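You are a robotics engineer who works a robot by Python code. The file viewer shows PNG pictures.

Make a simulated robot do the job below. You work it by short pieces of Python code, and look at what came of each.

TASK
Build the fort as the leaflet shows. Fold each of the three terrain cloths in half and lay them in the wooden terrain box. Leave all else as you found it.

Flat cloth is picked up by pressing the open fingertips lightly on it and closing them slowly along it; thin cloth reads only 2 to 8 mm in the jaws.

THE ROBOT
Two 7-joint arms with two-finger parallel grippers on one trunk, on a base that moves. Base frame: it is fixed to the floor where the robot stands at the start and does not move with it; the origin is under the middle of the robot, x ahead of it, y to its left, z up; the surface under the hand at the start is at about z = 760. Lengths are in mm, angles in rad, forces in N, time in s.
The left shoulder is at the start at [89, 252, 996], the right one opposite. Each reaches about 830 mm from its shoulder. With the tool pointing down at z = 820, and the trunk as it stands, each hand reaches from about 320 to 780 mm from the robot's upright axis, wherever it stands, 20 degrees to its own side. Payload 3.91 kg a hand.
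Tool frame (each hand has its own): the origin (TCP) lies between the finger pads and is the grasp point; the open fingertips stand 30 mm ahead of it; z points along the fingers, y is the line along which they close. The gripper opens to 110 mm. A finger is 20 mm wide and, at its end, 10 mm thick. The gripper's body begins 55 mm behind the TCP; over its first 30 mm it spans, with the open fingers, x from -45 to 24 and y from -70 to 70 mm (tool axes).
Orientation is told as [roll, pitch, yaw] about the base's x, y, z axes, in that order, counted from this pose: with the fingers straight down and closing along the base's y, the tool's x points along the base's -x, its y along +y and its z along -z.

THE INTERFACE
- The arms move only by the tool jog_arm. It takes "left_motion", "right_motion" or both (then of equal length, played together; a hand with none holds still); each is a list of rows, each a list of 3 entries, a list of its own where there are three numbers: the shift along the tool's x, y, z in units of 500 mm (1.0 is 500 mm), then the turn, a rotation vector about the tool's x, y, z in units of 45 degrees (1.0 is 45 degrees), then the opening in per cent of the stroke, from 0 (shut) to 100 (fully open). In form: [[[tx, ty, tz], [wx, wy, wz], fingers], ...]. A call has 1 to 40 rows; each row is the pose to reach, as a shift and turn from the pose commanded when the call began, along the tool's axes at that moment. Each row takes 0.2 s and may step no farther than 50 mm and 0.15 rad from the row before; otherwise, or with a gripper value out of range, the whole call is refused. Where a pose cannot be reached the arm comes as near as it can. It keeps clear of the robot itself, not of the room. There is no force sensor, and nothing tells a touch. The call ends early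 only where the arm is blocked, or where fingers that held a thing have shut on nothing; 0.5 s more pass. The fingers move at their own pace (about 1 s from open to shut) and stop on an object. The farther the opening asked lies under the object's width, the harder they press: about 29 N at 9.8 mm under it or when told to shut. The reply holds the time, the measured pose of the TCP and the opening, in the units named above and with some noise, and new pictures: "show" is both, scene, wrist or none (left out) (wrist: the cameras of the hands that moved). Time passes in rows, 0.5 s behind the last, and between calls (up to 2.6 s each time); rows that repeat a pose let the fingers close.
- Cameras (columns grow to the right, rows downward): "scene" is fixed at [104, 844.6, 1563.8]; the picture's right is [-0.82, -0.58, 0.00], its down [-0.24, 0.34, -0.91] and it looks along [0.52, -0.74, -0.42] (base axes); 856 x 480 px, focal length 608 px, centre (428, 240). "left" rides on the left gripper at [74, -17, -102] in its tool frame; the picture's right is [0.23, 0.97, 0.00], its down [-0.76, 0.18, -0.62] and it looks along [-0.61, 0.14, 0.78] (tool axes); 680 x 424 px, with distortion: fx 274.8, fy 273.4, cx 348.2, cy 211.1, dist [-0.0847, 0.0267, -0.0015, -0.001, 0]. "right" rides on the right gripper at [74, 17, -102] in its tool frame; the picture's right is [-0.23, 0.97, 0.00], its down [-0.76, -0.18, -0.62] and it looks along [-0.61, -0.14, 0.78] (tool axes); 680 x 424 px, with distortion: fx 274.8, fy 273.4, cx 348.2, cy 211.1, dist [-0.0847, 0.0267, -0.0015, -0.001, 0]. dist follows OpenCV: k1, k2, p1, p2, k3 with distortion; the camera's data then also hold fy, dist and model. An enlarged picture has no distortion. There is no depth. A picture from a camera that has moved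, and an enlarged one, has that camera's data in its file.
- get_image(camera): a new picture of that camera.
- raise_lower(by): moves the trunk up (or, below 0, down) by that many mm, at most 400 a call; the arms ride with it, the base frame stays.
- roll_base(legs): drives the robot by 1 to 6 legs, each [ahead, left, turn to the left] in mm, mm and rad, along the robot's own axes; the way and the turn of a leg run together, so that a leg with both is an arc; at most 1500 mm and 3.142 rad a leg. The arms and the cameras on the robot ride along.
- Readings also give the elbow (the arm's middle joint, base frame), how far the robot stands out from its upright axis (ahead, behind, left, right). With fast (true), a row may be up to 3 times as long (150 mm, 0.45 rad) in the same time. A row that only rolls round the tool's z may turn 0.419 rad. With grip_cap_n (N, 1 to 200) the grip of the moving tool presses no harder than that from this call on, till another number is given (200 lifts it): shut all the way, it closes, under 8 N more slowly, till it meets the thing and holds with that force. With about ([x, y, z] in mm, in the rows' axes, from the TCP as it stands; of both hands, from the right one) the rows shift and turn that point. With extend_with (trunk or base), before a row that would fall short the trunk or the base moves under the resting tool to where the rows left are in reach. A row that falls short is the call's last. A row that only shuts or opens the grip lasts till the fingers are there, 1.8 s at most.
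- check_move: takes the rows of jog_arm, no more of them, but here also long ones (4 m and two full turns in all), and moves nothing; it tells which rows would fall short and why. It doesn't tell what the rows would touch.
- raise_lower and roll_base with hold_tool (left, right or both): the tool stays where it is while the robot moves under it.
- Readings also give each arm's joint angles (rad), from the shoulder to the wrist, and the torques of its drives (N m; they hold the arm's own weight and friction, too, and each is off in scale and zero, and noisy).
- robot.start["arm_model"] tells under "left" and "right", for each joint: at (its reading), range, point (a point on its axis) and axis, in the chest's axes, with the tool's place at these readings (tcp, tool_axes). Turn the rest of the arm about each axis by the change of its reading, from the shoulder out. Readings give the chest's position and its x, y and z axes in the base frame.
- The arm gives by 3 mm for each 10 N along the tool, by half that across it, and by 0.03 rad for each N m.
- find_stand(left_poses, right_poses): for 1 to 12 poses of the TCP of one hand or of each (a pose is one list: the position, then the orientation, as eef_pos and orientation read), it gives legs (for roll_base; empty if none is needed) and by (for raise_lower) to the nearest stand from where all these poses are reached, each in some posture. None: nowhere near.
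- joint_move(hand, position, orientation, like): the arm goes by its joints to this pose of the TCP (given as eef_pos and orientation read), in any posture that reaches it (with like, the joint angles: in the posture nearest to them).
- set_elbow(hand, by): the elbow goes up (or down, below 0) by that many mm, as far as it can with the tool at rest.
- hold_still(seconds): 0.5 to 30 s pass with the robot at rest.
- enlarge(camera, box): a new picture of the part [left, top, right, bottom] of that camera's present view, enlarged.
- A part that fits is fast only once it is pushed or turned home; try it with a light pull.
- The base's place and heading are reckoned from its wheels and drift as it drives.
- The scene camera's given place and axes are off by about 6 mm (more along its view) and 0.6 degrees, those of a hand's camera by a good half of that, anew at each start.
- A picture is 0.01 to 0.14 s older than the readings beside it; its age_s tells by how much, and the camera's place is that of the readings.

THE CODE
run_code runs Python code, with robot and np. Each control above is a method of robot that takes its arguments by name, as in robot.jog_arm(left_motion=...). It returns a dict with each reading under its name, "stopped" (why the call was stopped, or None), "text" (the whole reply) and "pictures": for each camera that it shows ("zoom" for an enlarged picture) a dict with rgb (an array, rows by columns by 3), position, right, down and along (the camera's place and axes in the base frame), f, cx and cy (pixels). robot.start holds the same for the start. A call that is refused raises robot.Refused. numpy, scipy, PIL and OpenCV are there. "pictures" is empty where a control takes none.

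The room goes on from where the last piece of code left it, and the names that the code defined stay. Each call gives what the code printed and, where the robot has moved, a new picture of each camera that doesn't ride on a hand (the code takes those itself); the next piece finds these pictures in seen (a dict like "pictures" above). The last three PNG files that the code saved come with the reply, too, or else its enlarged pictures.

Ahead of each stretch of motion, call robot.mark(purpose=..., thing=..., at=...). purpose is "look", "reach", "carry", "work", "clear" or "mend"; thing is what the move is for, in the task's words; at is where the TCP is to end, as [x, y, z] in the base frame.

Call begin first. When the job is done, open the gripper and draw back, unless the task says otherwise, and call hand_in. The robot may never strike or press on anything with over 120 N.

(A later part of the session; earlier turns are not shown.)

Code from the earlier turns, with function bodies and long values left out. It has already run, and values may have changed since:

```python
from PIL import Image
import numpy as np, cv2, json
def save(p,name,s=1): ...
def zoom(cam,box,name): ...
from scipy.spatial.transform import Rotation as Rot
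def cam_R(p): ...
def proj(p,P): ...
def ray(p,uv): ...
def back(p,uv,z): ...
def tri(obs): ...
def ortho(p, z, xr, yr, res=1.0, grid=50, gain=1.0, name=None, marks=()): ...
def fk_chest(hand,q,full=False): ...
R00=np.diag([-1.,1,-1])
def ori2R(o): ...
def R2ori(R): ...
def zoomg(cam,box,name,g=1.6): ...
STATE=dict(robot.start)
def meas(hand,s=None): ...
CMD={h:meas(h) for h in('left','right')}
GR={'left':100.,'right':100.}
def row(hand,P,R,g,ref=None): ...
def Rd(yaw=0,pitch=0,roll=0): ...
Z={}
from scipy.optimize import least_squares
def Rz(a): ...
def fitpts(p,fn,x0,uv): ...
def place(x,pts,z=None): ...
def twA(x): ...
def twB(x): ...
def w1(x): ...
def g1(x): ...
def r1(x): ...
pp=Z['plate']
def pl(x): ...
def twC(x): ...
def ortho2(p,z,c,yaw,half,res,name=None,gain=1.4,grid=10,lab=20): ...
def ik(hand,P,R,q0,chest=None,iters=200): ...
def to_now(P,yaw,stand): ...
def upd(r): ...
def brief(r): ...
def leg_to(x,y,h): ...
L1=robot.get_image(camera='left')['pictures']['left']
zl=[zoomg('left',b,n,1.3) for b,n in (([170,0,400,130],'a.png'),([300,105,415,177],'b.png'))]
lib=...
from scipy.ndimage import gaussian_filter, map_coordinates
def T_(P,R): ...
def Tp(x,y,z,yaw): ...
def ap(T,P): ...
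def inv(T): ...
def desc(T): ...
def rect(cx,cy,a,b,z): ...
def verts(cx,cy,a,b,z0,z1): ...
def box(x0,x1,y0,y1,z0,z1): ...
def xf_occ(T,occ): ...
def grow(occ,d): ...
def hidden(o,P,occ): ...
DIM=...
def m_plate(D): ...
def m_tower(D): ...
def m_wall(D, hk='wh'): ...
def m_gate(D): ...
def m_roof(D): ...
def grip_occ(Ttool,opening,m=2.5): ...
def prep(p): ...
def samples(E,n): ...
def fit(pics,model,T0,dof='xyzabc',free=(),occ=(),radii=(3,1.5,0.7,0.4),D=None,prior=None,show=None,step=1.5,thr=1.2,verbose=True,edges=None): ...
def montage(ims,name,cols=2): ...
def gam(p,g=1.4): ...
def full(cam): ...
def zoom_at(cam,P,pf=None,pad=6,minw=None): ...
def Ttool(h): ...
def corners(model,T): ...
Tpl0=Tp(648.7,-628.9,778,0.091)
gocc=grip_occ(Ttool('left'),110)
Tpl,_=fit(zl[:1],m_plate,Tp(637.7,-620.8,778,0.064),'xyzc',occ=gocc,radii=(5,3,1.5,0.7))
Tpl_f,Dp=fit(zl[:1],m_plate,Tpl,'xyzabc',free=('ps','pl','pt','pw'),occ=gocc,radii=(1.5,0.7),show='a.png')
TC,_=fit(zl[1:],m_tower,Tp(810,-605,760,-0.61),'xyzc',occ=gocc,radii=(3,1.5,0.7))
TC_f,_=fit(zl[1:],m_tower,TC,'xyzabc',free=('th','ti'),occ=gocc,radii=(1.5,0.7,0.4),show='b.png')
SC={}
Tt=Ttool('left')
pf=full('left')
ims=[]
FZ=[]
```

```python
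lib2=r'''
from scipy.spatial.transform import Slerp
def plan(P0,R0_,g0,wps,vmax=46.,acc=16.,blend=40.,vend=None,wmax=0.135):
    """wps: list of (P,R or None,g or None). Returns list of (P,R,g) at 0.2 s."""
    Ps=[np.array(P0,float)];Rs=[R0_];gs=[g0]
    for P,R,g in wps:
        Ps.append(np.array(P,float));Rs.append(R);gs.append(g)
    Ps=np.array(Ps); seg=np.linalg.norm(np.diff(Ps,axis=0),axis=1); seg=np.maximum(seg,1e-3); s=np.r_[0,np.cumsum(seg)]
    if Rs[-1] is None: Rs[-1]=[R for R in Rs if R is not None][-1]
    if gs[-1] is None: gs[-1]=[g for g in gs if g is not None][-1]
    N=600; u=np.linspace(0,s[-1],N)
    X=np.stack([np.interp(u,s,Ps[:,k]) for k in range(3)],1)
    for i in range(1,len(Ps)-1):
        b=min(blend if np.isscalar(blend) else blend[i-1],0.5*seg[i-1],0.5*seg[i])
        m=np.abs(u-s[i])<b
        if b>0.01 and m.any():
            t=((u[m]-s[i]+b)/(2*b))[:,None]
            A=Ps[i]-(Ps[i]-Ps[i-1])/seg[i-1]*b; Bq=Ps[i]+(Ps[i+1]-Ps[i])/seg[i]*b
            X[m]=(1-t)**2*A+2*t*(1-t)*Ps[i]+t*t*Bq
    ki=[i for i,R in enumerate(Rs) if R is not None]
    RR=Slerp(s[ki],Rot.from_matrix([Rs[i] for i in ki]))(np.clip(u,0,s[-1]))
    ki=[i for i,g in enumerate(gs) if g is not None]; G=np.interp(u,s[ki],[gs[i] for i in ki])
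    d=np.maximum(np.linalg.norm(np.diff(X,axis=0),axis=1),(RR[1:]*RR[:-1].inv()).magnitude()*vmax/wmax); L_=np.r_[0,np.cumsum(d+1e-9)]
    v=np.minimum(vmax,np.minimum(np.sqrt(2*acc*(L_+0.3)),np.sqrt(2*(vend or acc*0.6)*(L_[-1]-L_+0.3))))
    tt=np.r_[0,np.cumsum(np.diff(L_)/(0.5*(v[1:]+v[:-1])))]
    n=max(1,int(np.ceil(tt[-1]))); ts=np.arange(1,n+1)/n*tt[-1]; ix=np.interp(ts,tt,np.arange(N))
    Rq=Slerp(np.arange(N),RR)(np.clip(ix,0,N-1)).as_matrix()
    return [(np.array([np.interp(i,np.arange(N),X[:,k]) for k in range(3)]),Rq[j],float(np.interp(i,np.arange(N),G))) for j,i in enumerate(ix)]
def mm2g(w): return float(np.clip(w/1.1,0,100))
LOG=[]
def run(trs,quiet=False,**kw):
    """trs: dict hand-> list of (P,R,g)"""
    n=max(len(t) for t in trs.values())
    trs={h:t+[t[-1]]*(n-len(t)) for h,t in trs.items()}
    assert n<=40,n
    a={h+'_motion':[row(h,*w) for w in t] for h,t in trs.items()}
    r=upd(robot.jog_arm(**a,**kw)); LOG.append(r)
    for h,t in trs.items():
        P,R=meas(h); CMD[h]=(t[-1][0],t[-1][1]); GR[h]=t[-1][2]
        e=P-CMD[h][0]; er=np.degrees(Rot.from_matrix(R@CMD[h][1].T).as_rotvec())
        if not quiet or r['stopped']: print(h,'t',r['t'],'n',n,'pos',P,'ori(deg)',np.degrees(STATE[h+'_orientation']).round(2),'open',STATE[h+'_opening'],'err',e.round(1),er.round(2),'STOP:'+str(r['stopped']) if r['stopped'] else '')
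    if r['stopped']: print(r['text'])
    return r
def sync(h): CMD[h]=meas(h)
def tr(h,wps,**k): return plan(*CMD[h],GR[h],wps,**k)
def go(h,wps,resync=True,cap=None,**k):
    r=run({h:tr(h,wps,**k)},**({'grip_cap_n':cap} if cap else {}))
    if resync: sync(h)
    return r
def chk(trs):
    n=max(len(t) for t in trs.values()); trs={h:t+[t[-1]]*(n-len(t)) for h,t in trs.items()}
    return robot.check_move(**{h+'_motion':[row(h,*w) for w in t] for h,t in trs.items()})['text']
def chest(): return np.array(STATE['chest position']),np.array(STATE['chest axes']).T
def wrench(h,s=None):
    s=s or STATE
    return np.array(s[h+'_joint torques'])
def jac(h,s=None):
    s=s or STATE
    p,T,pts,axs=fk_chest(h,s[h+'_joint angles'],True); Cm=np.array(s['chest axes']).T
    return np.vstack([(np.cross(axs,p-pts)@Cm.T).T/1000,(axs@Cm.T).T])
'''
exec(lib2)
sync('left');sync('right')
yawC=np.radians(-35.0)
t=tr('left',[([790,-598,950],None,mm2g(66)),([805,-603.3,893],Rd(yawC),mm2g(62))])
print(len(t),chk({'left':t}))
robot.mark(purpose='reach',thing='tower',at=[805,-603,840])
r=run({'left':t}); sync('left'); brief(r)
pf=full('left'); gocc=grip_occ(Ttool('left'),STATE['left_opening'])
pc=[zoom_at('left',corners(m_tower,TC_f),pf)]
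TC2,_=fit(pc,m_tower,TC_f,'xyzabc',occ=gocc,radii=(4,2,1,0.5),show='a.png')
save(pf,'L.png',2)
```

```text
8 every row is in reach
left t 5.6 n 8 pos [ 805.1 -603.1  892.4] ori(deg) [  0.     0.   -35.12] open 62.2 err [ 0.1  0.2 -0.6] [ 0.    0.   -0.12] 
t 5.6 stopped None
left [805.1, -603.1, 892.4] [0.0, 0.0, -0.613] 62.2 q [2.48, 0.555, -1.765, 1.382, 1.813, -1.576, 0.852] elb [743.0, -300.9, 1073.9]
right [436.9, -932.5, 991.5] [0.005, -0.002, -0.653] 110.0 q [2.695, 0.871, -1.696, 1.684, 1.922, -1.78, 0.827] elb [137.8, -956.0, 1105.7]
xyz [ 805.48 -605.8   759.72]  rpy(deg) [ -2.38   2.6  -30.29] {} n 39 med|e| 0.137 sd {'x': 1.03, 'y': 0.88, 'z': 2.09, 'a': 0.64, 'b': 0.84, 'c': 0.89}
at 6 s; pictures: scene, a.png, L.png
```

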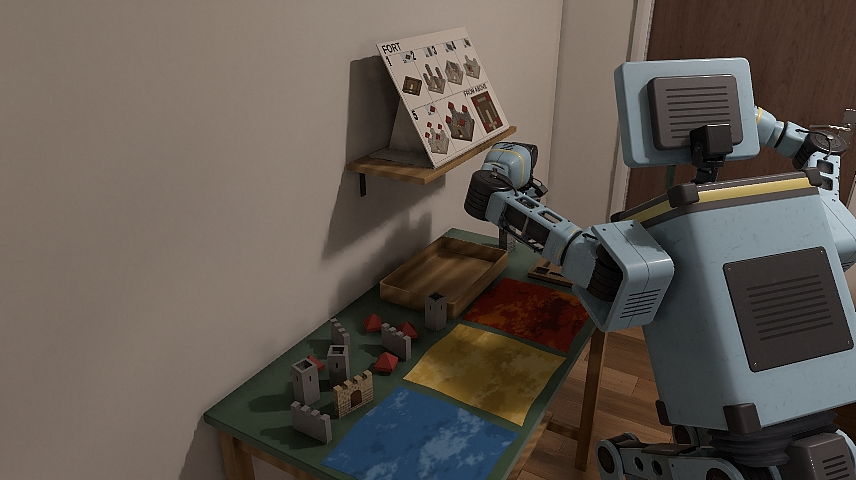

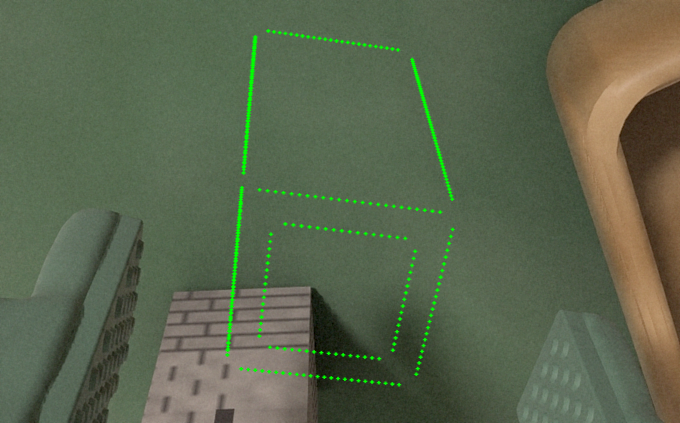

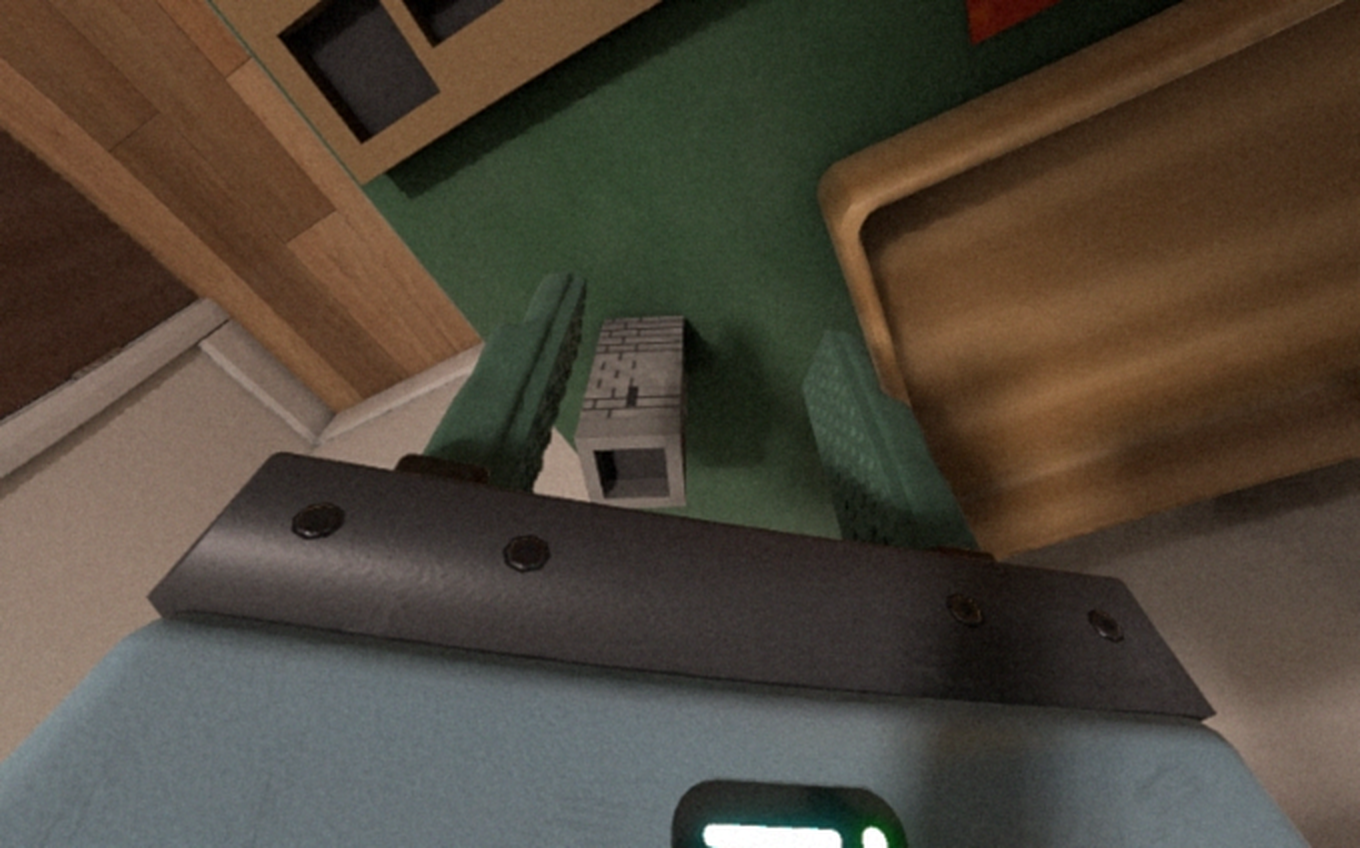

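```python
def draw(p,items,name=None,s=1,g=1.4):
    im=cv2.resize(gam(p,g),None,fx=s,fy=s,interpolation=cv2.INTER_CUBIC)
    for model,T in items:
        for a,b in model(DIM)[0]:
            P=ap(T,np.linspace(a,b,8)); u=proj(p,P)*s
            if (u>-5000).all(): cv2.polylines(im,[u.astype(np.int32)],False,(0,255,0),1,cv2.LINE_AA)
    if name: Image.fromarray(im).save(name)
    return im
draw(pf,[(m_plate,Tpl_f),(m_tower,TC_f)],'a.png',2)
print({k:v for k,v in pf.items() if k not in('rgb','lin')})
pz=zoomg('scene',[440,190,582,290],'b.png')
print(r['text'])
```

```text
{'position': array([ 735.5, -574.9,  994.4]), 'right': array([0.3722, 0.9282, 0.    ]), 'down': array([ 0.726 , -0.2912,  0.623 ]), 'along': array([ 0.5783, -0.2318, -0.7822]), 'f': 274.8, 'cx': 348.2, 'cy': 211.1, 'fy': 273.4, 'dist': array([-0.0847,  0.0267, -0.0015, -0.001 ,  0.    ]), 'model': 'radial', 'age_s': 0.028}
t: 5.6
left_eef_pos: [805.1, -603.1, 892.4]
left_orientation: [0.0, 0.0, -0.613]
left_opening: 62.2
left_joint angles: [2.48, 0.555, -1.765, 1.382, 1.813, -1.576, 0.852]
left_joint torques: [18.75, -0.99, 8.36, -1.62, -0.06, 0.02, -0.1]
left_elbow: [743.0, -300.9, 1073.9]
right_eef_pos: [436.9, -932.5, 991.5]
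right_orientation: [0.005, -0.002, -0.653]
right_opening: 110.0
right_joint angles: [2.695, 0.871, -1.696, 1.684, 1.922, -1.78, 0.827]
right_joint torques: [15.42, -2.88, 7.31, -1.72, 0.06, -0.07, 0.07]
right_elbow: [137.8, -956.0, 1105.7]
left joints allow a turn about the tool's z of: [3.84, -2.443]
trunk travel left (down, up): [-255.0, 260.0]
robot x, y, heading: [202.3, -389.2, -0.656]
stands out: [660.0, 320.0, 480.0, 560.0]
chest position: [256.8, -432.6, 1007.8]
chest axes: [[0.6401, -0.4956, -0.5871], [0.6122, 0.7907, 0.0], [0.4642, -0.3594, 0.8095]]
at 6 s; pictures: a.png, b.png
```

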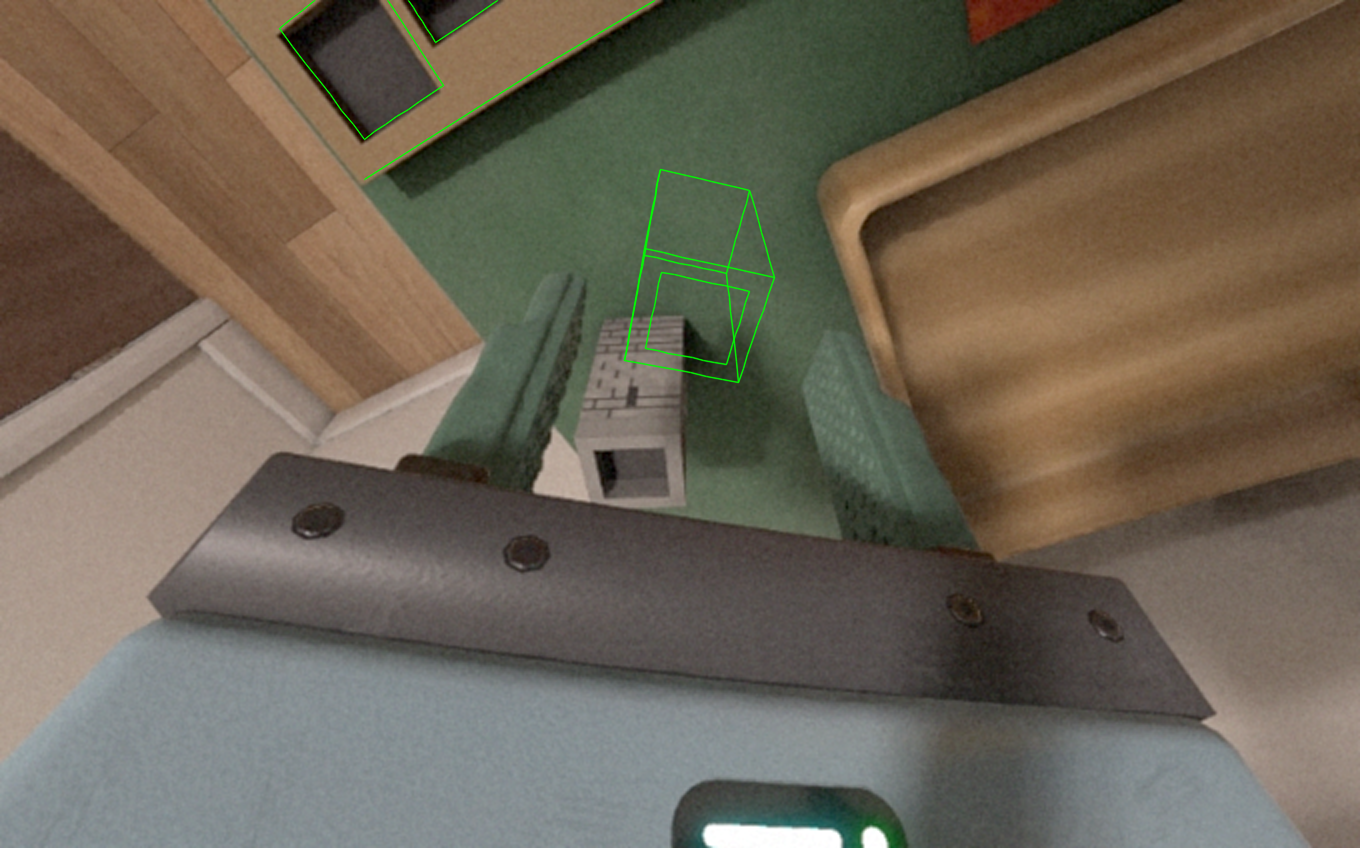

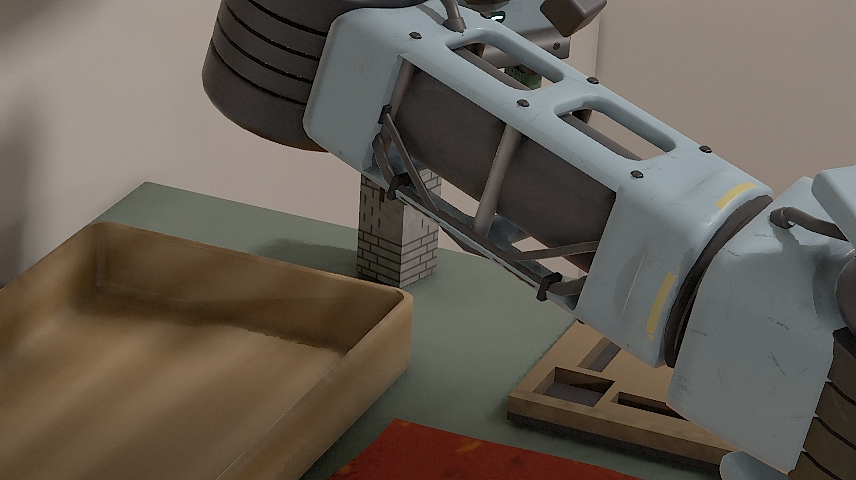

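```python
c=back(pf,np.array([(575,435),(683,436),(686,505),(590,501)])/2,852); print(c)
cc=c.mean(0); yaw=np.arctan2(*(c[2]-c[1]+c[3]-c[0])[[1,0]]); print(cc,np.degrees(yaw))
T0=Tp(cc[0],cc[1],769,yaw)
pf2=full('left')
pc=[zoom_at('left',corners(m_tower,T0),pf2)]
TC2,_=fit(pc,m_tower,T0,'xyzc',occ=gocc,radii=(4,2,1,0.5))
TC2,_=fit(pc,m_tower,TC2,'xyzabc',occ=gocc,radii=(1,0.5),show='a.png')
pq=[zoom_at('left',ap(Tpl,[[95,-95,0],[45,-85,0],[95,20,0]]),pf2)]
Tpl2,_=fit(pq,m_plate,Tpl,'xyzc',occ=gocc,radii=(3,1.5,0.7),show='b.png')
```

```text
[[ 830.6539099  -657.35747942  852.        ]
 [ 844.65164769 -623.54101398  852.        ]
 [ 876.62032115 -635.70652401  852.        ]
 [ 861.26166062 -668.44620048  852.        ]]
[ 853.29688484 -646.26280447  852.        ] -20.38573534187329
xyz [ 849.42 -645.66  774.49]  rpy(deg) [  0.     0.   -21.42] {} n 61 med|e| 0.099 sd {'x': 0.58, 'y': 0.39, 'z': 1.03, 'c': 0.5}
xyz [ 849.35 -646.03  774.91]  rpy(deg) [ -0.53  -0.27 -20.95] {} n 68 med|e| 0.034 sd {'x': 0.58, 'y': 0.43, 'z': 0.96, 'a': 0.51, 'b': 0.51, 'c': 0.5}
xyz [ 637.86 -621.18  786.37]  rpy(deg) [0.   0.   3.71] {} n 213 med|e| 0.026 sd {'x': 0.03, 'y': 0.13, 'z': 0.25, 'c': 0.04}
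at 6 s; pictures: a.png, b.png
```

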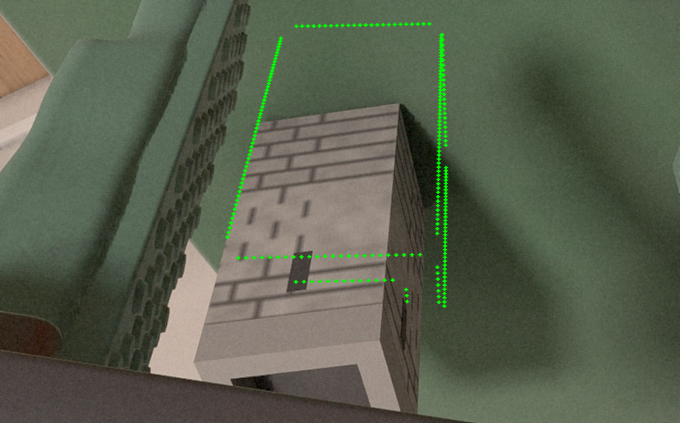

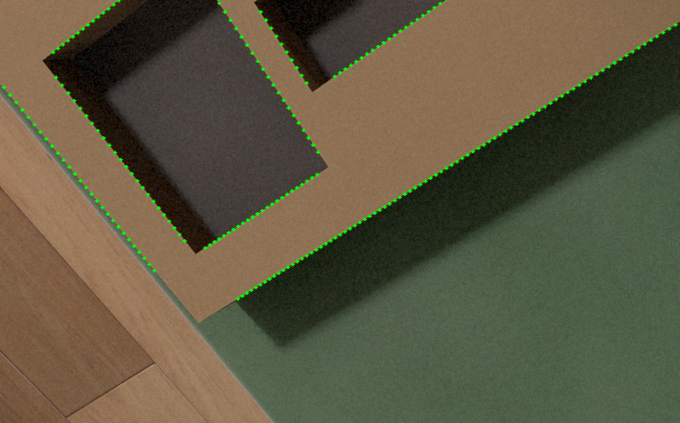

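```python
pf3=full('left'); p3=robot.enlarge(camera='left',box=[250,130,400,270])['pictures']['zoom']
sc3=robot.enlarge(camera='scene',box=[440,190,582,290])['pictures']['zoom']
montage([gam(pf2),gam(pf3),gam(p3),gam(sc3)],'a.png')
print(np.abs(pf2['rgb'].astype(float)-pf3['rgb'])[150:260,280:350].mean(),np.abs(pf['rgb'].astype(float)-pf3['rgb'])[150:260,280:350].mean())
```

```text
3.0938528138528136 24.675627705627704
at 6 s; pictures: a.png
```

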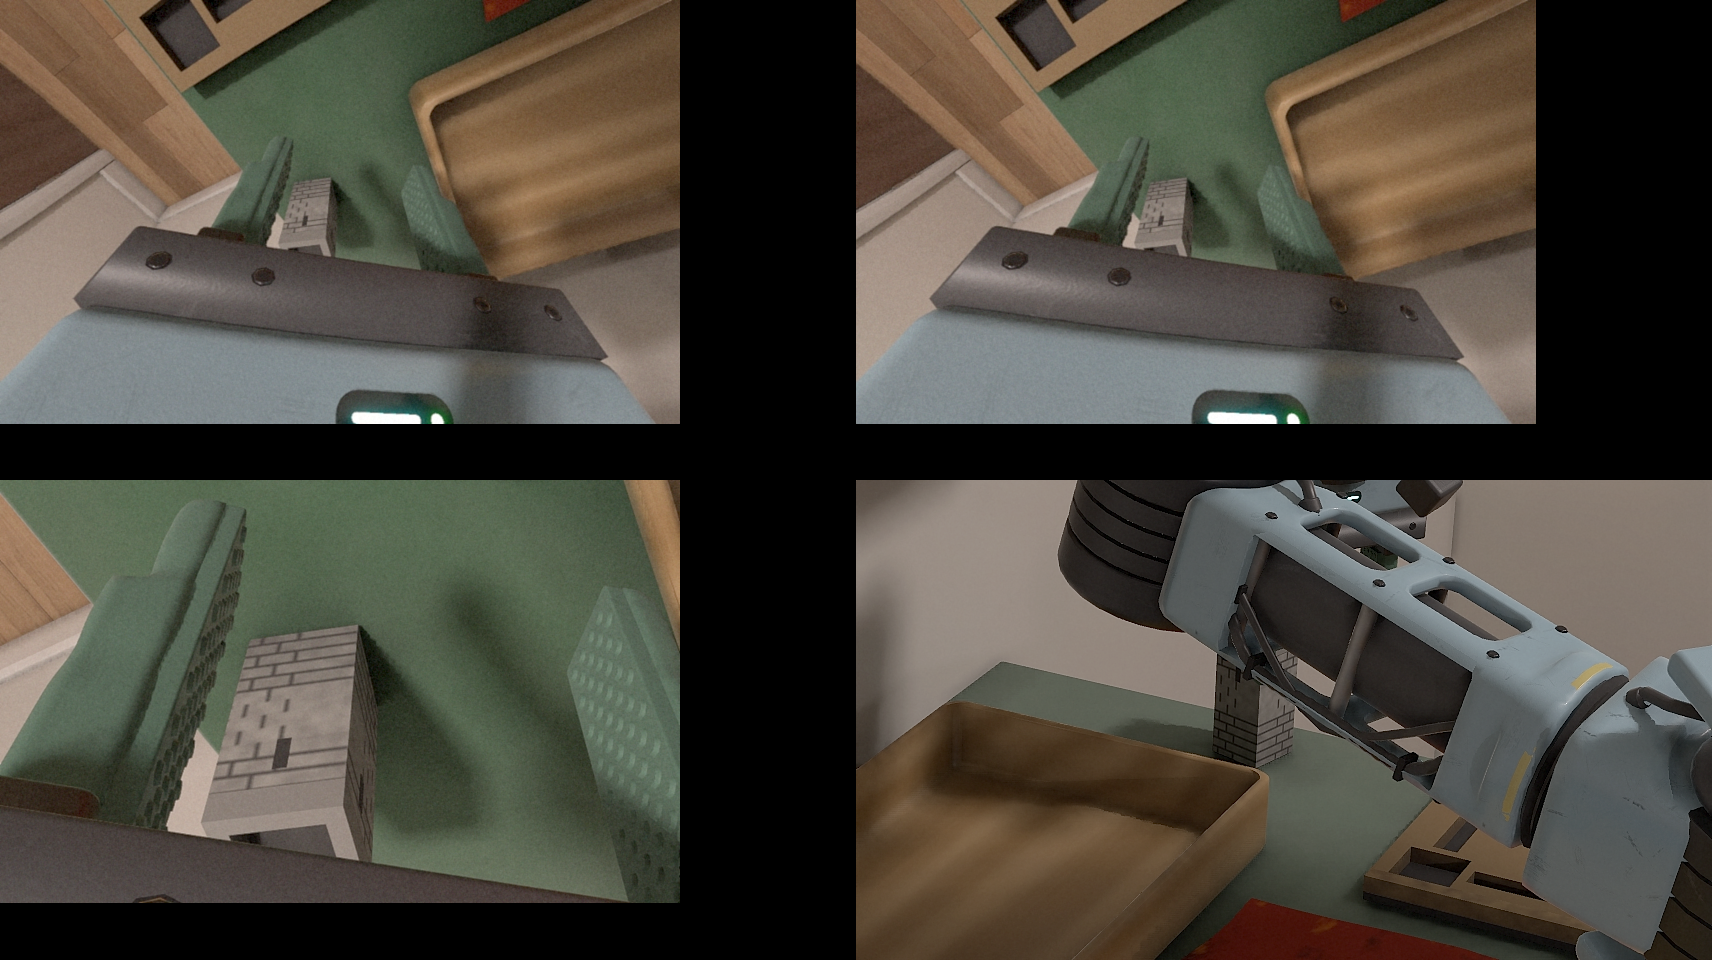

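```python
b=back(p3,[(251,158),(359,145)],769); tp=back(p3,[(202,341),(345,326)],852); print(b,tp)
d=tp[1]-tp[0]; yaw=np.arctan2(-d[0],d[1]); cc=(tp.mean(0)+b.mean(0))/2+Rz(yaw)@[18,0,0]; print(cc,np.degrees(yaw))
TC2,_=fit([p3],m_tower,Tp(cc[0],cc[1],769,yaw),'xyzc',occ=gocc,radii=(2,1,0.5))
TC2f,_=fit([p3],m_tower,TC2,'xyzabc',occ=gocc,radii=(1,0.5),show='a.png')
```

```text
[[ 849.35918002 -676.63992426  769.        ]
 [ 857.96926072 -641.86977432  769.        ]] [[ 850.05025044 -676.37619542  852.        ]
 [ 858.52529212 -641.37794129  852.        ]]
[ 871.47037114 -663.302329    810.5       ] -13.612484801696201
xyz [ 871.5 -663.6  768.8]  rpy(deg) [  0.     0.   -13.06] {} n 147 med|e| 0.087 sd {'x': 0.52, 'y': 0.3, 'z': 0.98, 'c': 0.21}
xyz [ 871.12 -663.51  769.21]  rpy(deg) [ -0.18   0.63 -12.84] {} n 144 med|e| 0.018 sd {'x': 0.42, 'y': 0.24, 'z': 0.61, 'a': 0.44, 'b': 0.75, 'c': 0.17}
at 6 s; pictures: a.png
```

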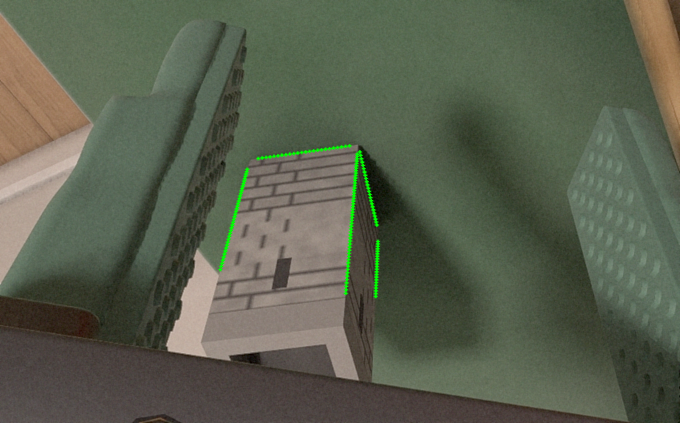

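```python
ps=robot.enlarge(camera='scene',box=[410,110,600,217])['pictures']['zoom']
c_,Cm=chest(); _,_,pts,axs=fk_chest('left',STATE['left_joint angles'],True); J=pts@Cm.T+c_; print(J.round(0)); print((axs@Cm.T).round(2))
im=gam(ps).copy()
for P in [J[5],J[5]+[0,0,50],J[3],J[4]]:
    u=proj(ps,P); cv2.drawMarker(im,(int(u[0]),int(u[1])),(255,0,255),cv2.MARKER_CROSS,15,1)
Image.fromarray(im).save('a.png')
```

```text
[[ 381. -299.  996.]
 [ 424. -243.  996.]
 [ 521. -252. 1020.]
 [ 744. -301. 1073.]
 [ 783. -395. 1081.]
 [ 806. -603. 1082.]
 [ 806. -603. 1027.]]
[[-0.61 -0.79  0.  ]
 [-0.22  0.17  0.96]
 [-0.97  0.08 -0.24]
 [ 0.24  0.02 -0.97]
 [-0.11  0.99 -0.  ]
 [-0.99 -0.11 -0.  ]
 [ 0.   -0.    1.  ]]
at 6 s; pictures: a.png
```

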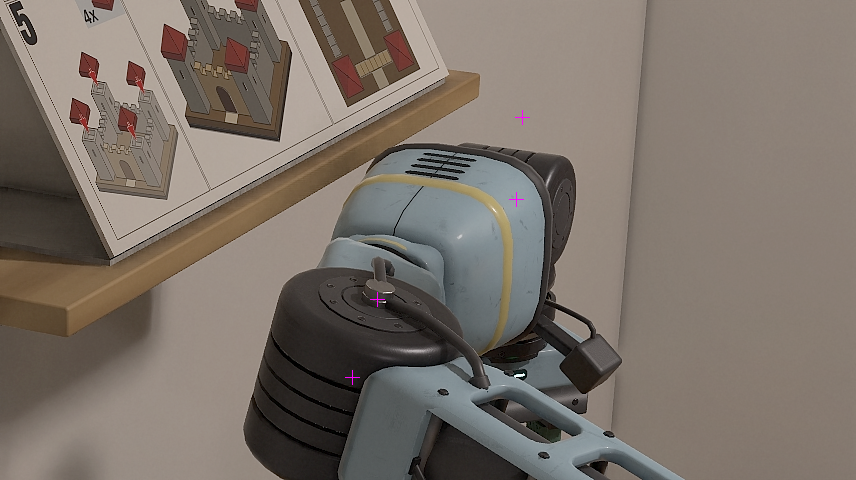

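```python
yw=np.radians(-12.9); Rg=Rd(yw); tc=np.array([871.3,-663.5,838])-2*Rg[:,1]
robot.mark(purpose='reach',thing='tower',at=tc.tolist())
t=tr('left',[(tc+55*Rg[:,0]+[0,0,20],Rg,mm2g(62)),(tc,Rg,None)],vmax=30,acc=12,blend=18)
print(len(t),chk({'left':t}))
r=run({'left':t}); sync('left')
def look(hand,model,T0,dof='xyzabc',radii=(3,1.5,0.7,0.4),show='a.png',occ=(),pf=None,tiles=None,**k):
    pf=pf or full(hand); go_=grip_occ(Ttool(hand),STATE[hand+'_opening'])+list(occ)
    P=corners(model,T0)
    pics=[zoom_at(hand,Q,pf) for Q in (tiles or [P])]
    T,_=fit(pics,model,T0,dof,occ=go_,radii=radii,show=show,**k)
    return T,pics
def rel(hand,T):   # pose in a tool frame turned so that it reads like the base frame at yaw 0
    return inv(Ttool(hand)@T_([0,0,0],R00))@T
TC3,pics=look('left',m_tower,TC2f)
print('in tool',desc(rel('left',TC3)))
save(full('left'),'L.png',2)
```

```text
8 every row is in reach
left t 7.8 n 8 pos [ 871.1 -665.1  839. ] ori(deg) [  0.11   0.   -12.72] open 62.2 err [0.2 0.3 1. ] [ 0.11 -0.03  0.18] 
xyz [ 871.11 -665.32  768.99]  rpy(deg) [ -0.45   0.46 -12.46] {} n 254 med|e| 0.020 sd {'x': 0.09, 'y': 0.05, 'z': 0.19, 'a': 0.06, 'b': 0.1, 'c': 0.13}
in tool xyz [ 5.000e-02 -3.500e-01 -7.001e+01]  rpy(deg) [-0.57  0.46  0.26]
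at 8 s; pictures: scene, a.png, L.png
```

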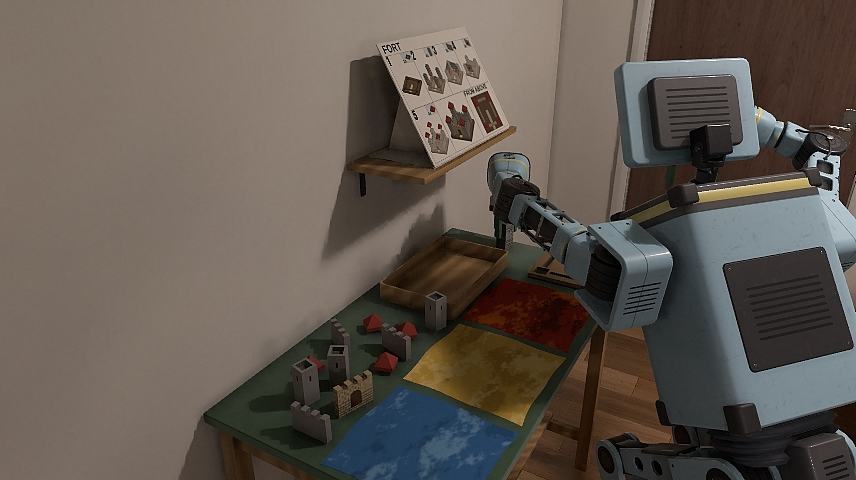

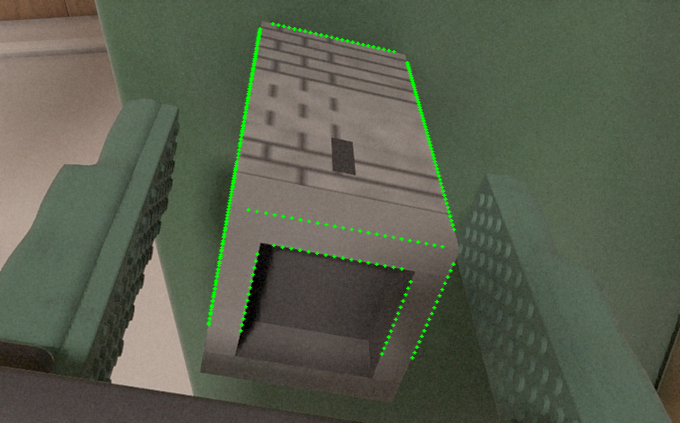

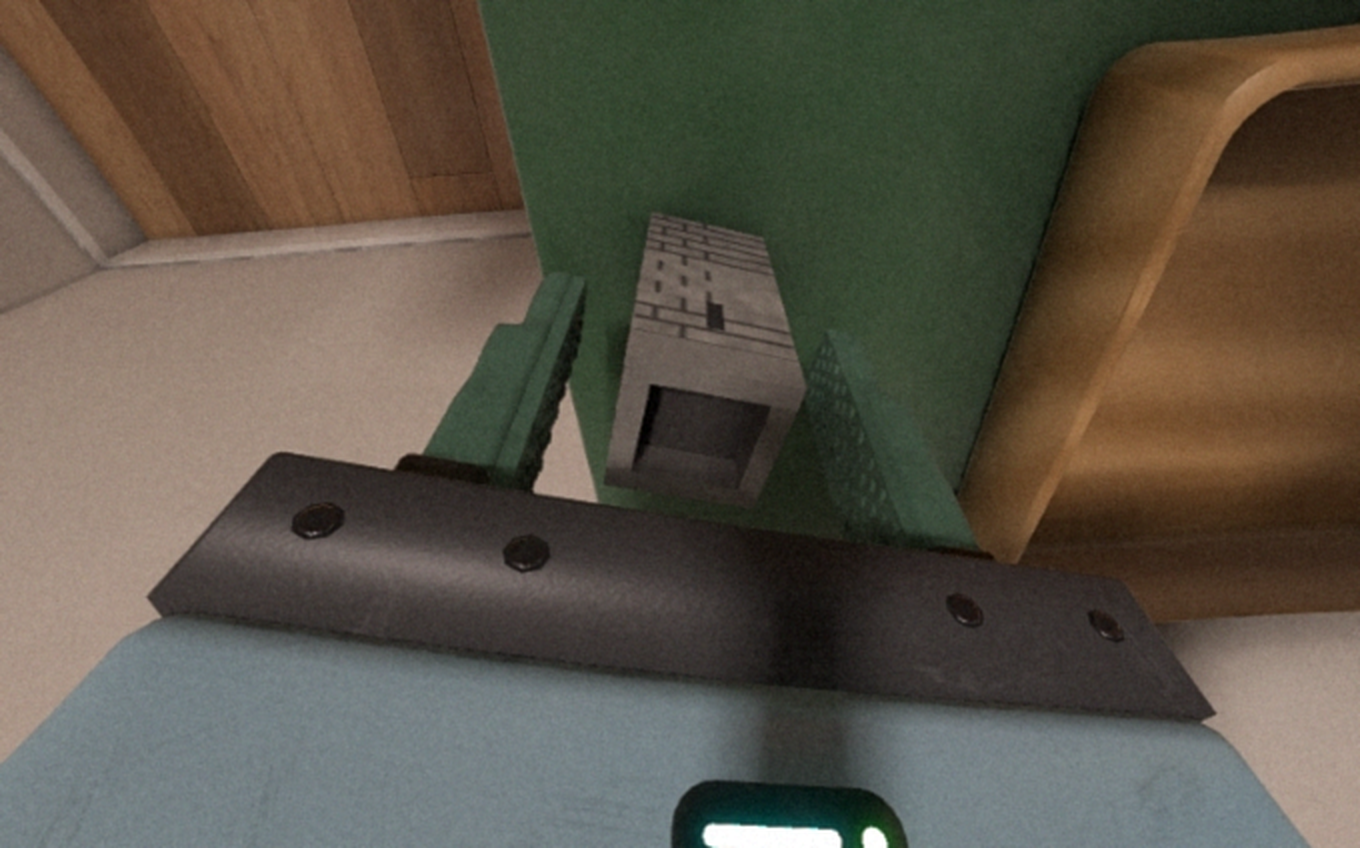

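```python
def grip(h,g,cap=None,quiet=False):
    r=run({h:[(CMD[h][0],CMD[h][1],g)]},quiet=quiet,**({'grip_cap_n':cap} if cap else {})); return r
robot.mark(purpose='reach',thing='tower',at=CMD['left'][0].tolist())
grip('left',0)
TC4,pics=look('left',m_tower,TC3,show=None)
print('in tool',desc(rel('left',TC4)))
HELD=inv(Ttool('left'))@TC4
Tpl=Tp(637.3,-620.6,786,np.radians(3.68))
def tool_for(Tobj,held=None):
    T=Tobj@inv(HELD if held is None else held); return T[:3,3],T[:3,:3]
Tgoal=Tpl@Tp(66,-66,6,0)
Pg,Rg_=tool_for(Tgoal); print(Pg,np.degrees(R2ori(Rg_)))
P0=CMD['left'][0]
Rg_=Rd(R2ori(Rg_)[2])
t=tr('left',[(P0+[-3,0,16],None,None),([800,-672,876],None,None),(Pg+[0,0,16],Rg_,None),(Pg,None,None)],vmax=36,acc=12,blend=20)
print(len(t),chk({'left':t}))
if 30<STATE['left_opening']<40:
    robot.mark(purpose='carry',thing='tower',at=Pg.tolist())
    r=run({'left':t}); sync('left')
    save(full('left'),'L.png',2)
```

```text
left t 8.9 n 1 pos [ 870.8 -665.1  839.1] ori(deg) [  0.    -0.11 -12.72] open 35.7 err [-0.3  0.   0.1] [-0.14 -0.09 -0.  ] 
xyz [ 871.32 -664.65  768.9 ]  rpy(deg) [ -0.45   0.48 -12.44] {} n 195 med|e| 0.018 sd {'x': 0.11, 'y': 0.09, 'z': 0.27, 'a': 0.07, 'b': 0.1, 'c': 0.29}
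in tool xyz [  0.27   0.55 -70.2 ]  rpy(deg) [-0.45  0.6   0.28]
[ 706.4708629  -683.3913999   862.18414899] [ 0.45249794 -0.59292935  3.39891331]
9 every row is in reach
left t 11.0 n 9 pos [ 705.7 -683.2  862.3] ori(deg) [-0.11  0.    3.21] open 35.7 err [-0.8  0.2  0.1] [-0.11 -0.01 -0.19]
at 11 s; pictures: scene, L.png
```

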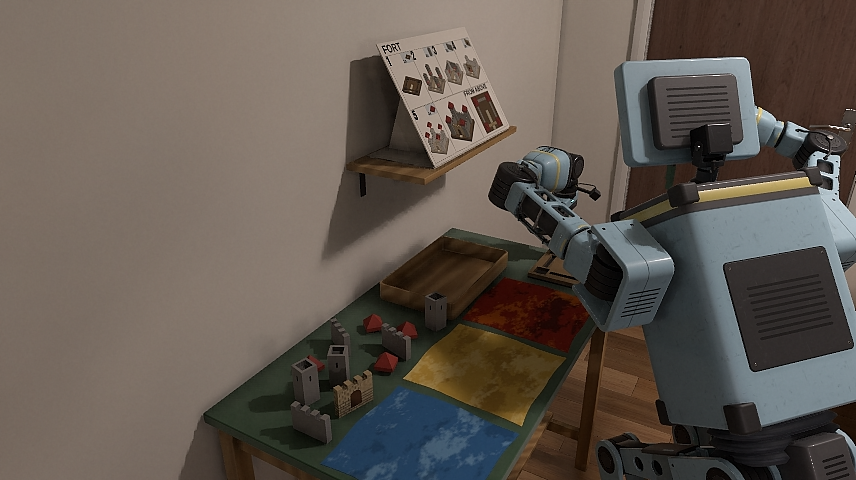

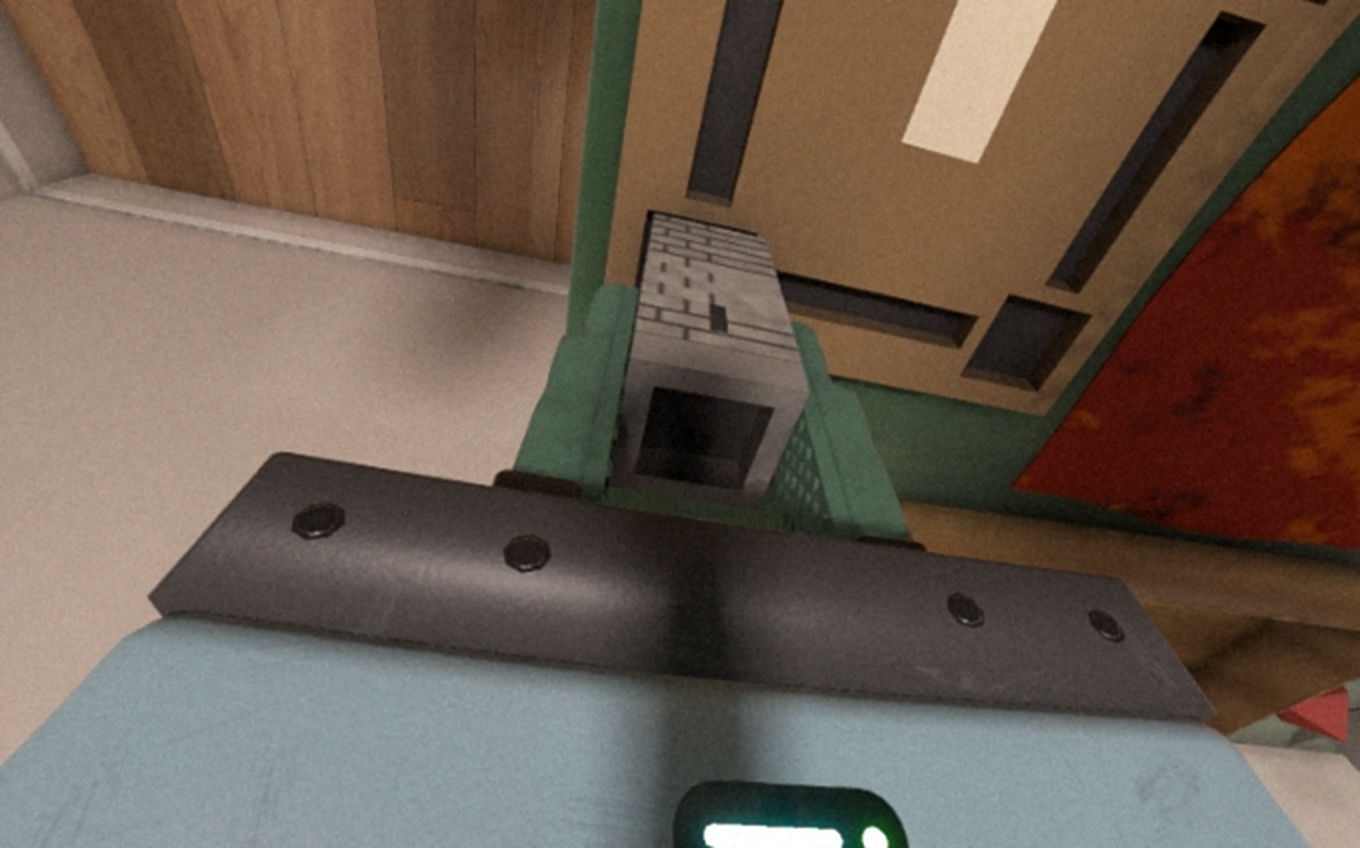

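```python
def tiles_for(hand,Ps,pf,size=190,minn=6):
    H,W=pf['rgb'].shape[:2]; uv=proj(pf,Ps); uv=uv[(uv[:,0]>0)&(uv[:,0]<W)&(uv[:,1]>0)&(uv[:,1]<H)]
    w=size;h=size*H/W; out=[]
    left=np.ones(len(uv),bool)
    while left.sum()>minn and len(out)<8:
        best=None
        for x in np.arange(0,W-w+1,10):
            for y in np.arange(0,H-h+1,8):
                m=left&(uv[:,0]>x+4)&(uv[:,0]<x+w-4)&(uv[:,1]>y+4)&(uv[:,1]<y+h-4)
                if best is None or m.sum()>best[0]: best=(m.sum(),x,y,m)
        if best[0]<=minn: break
        _,x,y,m=best; left&=~m
        out.append(robot.enlarge(camera=hand,box=[float(x),float(y),float(x+w),float(y+h)])['pictures']['zoom'])
    return out
def vis_pts(model,T,pf,occ,step=4):
    E,O=model(DIM); P=np.concatenate([np.linspace(a,b,max(2,int(np.linalg.norm(np.subtract(a,b))/step))) for a,b in E]); P=ap(T,P)
    return P[~hidden(pf['position'],P,xf_occ(T,grow(O,-0.25))+list(occ))]
PLACED=[]   # (model, pose in plate frame)
def placed_occ(Tpl,m=0.8):
    O=[]
    for mo,T in PLACED: O+=xf_occ(Tpl@T,grow(mo(DIM)[1],m))
    return O
def see_plate(hand,T0,occ=(),pf=None,show='b.png',radii=(3,1.5,0.7,0.4),model=None,dof='xyzabc',size=190):
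    model=model or m_plate
    pf=pf or full(hand); O=grip_occ(Ttool(hand),STATE[hand+'_opening'])+list(occ)
    if model is m_plate: O+=placed_occ(T0)
    pics=tiles_for(hand,vis_pts(model,T0,pf,O),pf,size)
    T,_=fit(pics,model,T0,dof,occ=O,radii=radii,show=show)
    return T
def see_held(hand,model,pf=None,show='a.png',occ=(),radii=(1.5,0.7,0.4),size=125,**k):
    pf=pf or full(hand); T0=Ttool(hand)@HELD; O=grip_occ(Ttool(hand),STATE[hand+'_opening'])+list(occ)
    pics=tiles_for(hand,vis_pts(model,T0,pf,O,2),pf,size)
    T,_=fit(pics,model,T0,'xyzabc',occ=O,radii=radii,show=show,**k)
    return T
pf=full('left')
Th=see_held('left',m_tower,pf); print('in tool',desc(rel('left',Th)))
Tpl_=see_plate('left',Tpl,xf_occ(Th,grow(m_tower(DIM)[1],1.0)),pf)
print('tower in socket frame',desc(inv(Tpl_@Tp(66,-66,0,0))@Th))
```

```text
xyz [ 706.11 -683.1   792.26]  rpy(deg) [-0.57  0.57  3.24] {} n 218 med|e| 0.013 sd {'x': 0.08, 'y': 0.09, 'z': 0.23, 'a': 0.07, 'b': 0.07, 'c': 0.22}
in tool xyz [  0.41   0.22 -70.04]  rpy(deg) [-0.45  0.57  0.04]
xyz [ 636.6  -623.97  791.63]  rpy(deg) [1.65 3.3  4.5 ] {} n 416 med|e| 0.072 sd {'x': 0.1, 'y': 0.07, 'z': 0.23, 'a': 0.14, 'b': 0.17, 'c': 0.05}
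tower in socket frame xyz [-1.49  1.75  6.2 ]  rpy(deg) [-2.15 -2.76 -1.18]
at 11 s; pictures: a.png, b.png
```

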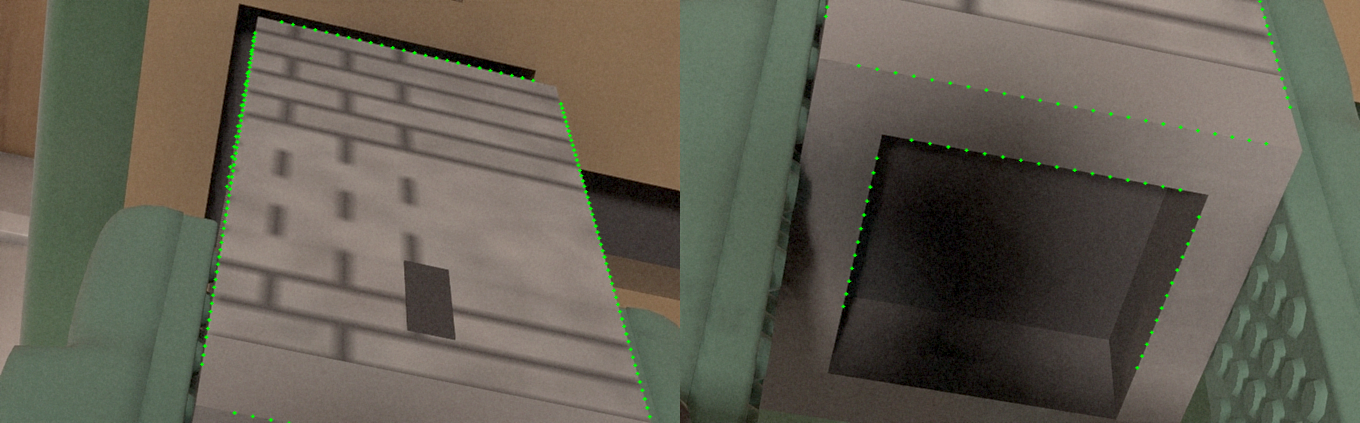

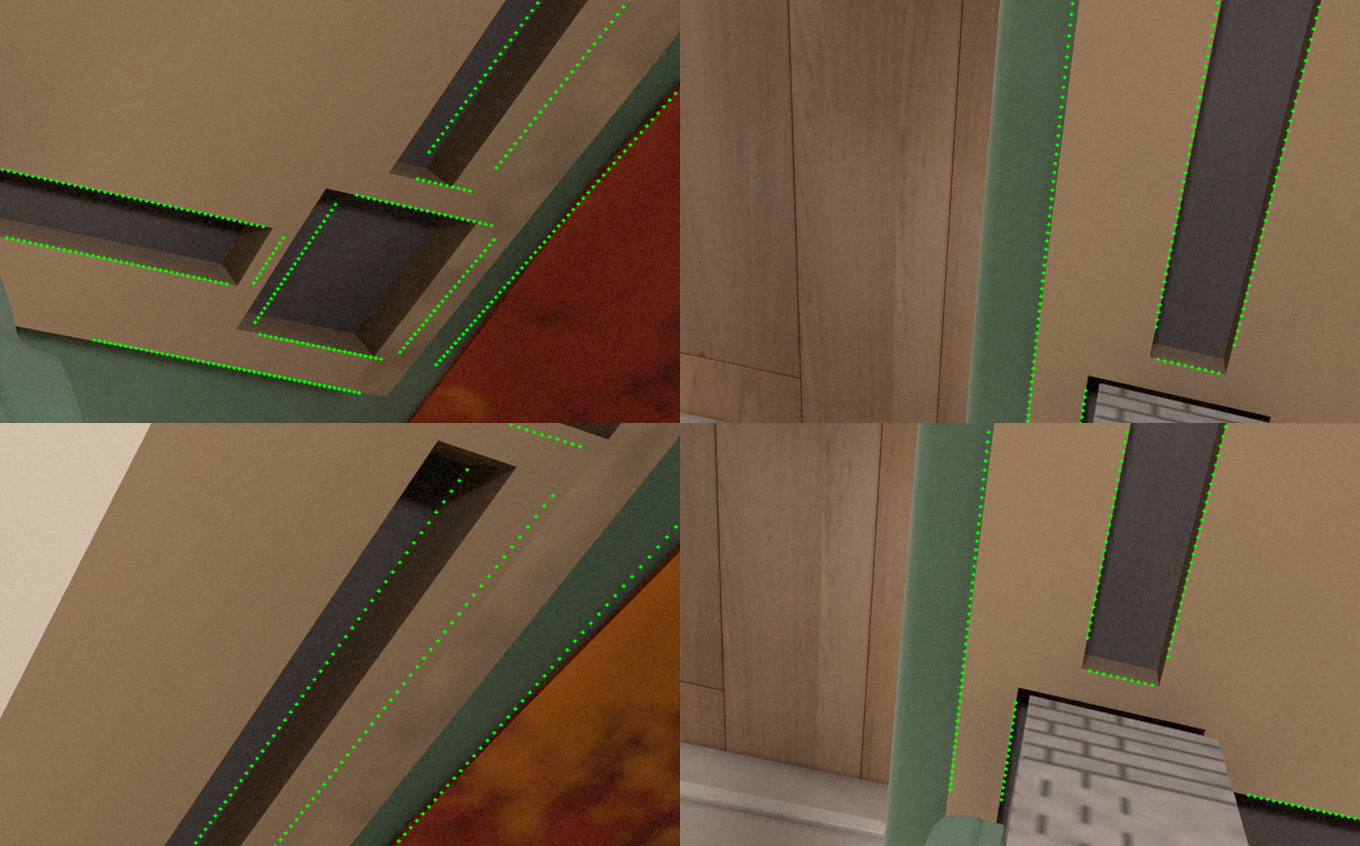

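```python
def coarse(pics,model,T0,occ,rng=6,zr=(0,),yr=(0,),st=1.0):
    E,O=model(DIM); E=np.array(E,float); n=np.maximum(2,(np.linalg.norm(E[:,1]-E[:,0],axis=1)/3).astype(int)); S=samples(E,n); ei=S[:,0].astype(int); s=S[:,1:2]
    Pl=E[ei,0]*(1-s)+E[ei,1]*s; Dl=E[ei,1]-E[ei,0]; Dl/=np.linalg.norm(Dl,axis=1,keepdims=True)
    pre=[]
    for p in pics:
        P=ap(T0,Pl); uv=proj(p,P); H,W=p['rgb'].shape[:2]
        ok=(uv[:,0]>0)&(uv[:,0]<W)&(uv[:,1]>0)&(uv[:,1]<H)&~hidden(p['position'],P,xf_occ(T0,grow(O,-0.25))+list(occ))
        if ok.sum()<3: continue
        sc=p['f']/np.median((P[ok]-p['position'])@p['along']); sg=max(1,0.45*st*sc)
        gx=np.stack([gaussian_filter(c,sg,order=(0,1)) for c in prep(p)],-1)*sg; gy=np.stack([gaussian_filter(c,sg,order=(1,0)) for c in prep(p)],-1)*sg
        tg=proj(p,P[ok]+Dl[ok]@T0[:3,:3].T)-uv[ok]; tg/=np.linalg.norm(tg,axis=1,keepdims=True)+1e-9
        pre.append((p,ok,gx,gy,tg))
    best=(-1,T0)
    for dz in zr:
      for dyaw in yr:
        Tb=T_(T0[:3,3]+[0,0,dz],Rz(np.radians(dyaw))@T0[:3,:3]); Pw=ap(Tb,Pl)
        g=np.arange(-rng,rng+0.01,st); dx,dy=[a.ravel() for a in np.meshgrid(g,g)]; off=np.c_[dx,dy,0*dx]; sc=np.zeros(len(off))
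        for p,ok,gx,gy,tg in pre:
            H,W=p['rgb'].shape[:2]; uv=proj(p,Pw[ok][None]+off[:,None]); u=np.clip(uv[...,0].astype(int),0,W-1); v=np.clip(uv[...,1].astype(int),0,H-1)
            gn=np.linalg.norm(-gx[v,u]*tg[None,:,1:2]+gy[v,u]*tg[None,:,0:1],axis=2)
            sc+=np.sqrt(np.minimum(gn,15)).sum(1)
        j=sc.argmax()
        if sc[j]>best[0]: best=(sc[j],T_(Tb[:3,3]+off[j],Tb[:3,:3]))
    return best[1]
TILT=Rot.from_rotvec(np.radians([-0.45,0.5,0])).as_matrix()   # apparent tilt of level things, in hand-yaw frame
def lev(hand,T):
    y=STATE[hand+'_orientation'][2]; yo=np.arctan2(T[1,0],T[0,0])
    return T_(T[:3,3],Rz(y)@TILT@Rz(-y)@Rz(yo))
def see_plate(hand,T0,occ=(),pf=None,show='b.png',radii=(1.5,0.7,0.4),model=None,dof='xyzabc',size=190,rng=6,yr=(-1,0,1),prior=None):
    model=model or m_plate
    pf=pf or full(hand); O=grip_occ(Ttool(hand),STATE[hand+'_opening'])+list(occ)
    if model is m_plate: O+=placed_occ(T0,2.)
    pics=tiles_for(hand,vis_pts(model,T0,pf,O),pf,size)
    if rng: T0=coarse(pics,model,T0,O,rng,zr=(-4,-2,0,2,4),yr=yr)
    T,_=fit(pics,model,T0,dof,occ=O,radii=radii,show=show,prior=prior)
    return T
Tpl_=see_plate('left',lev('left',Tpl),xf_occ(Th,grow(m_tower(DIM)[1],1.0)),pf)
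print('tower in socket frame',desc(inv(Tpl_@Tp(66,-66,0,0))@Th))
```

```text
xyz [ 637.85 -623.31  784.83]  rpy(deg) [-0.18  0.26  3.81] {} n 759 med|e| 0.016 sd {'x': 0.04, 'y': 0.02, 'z': 0.09, 'a': 0.06, 'b': 0.04, 'c': 0.03}
tower in socket frame xyz [-1.9   1.79  7.51]  rpy(deg) [-0.39  0.31 -0.56]
at 11 s; pictures: b.png
```

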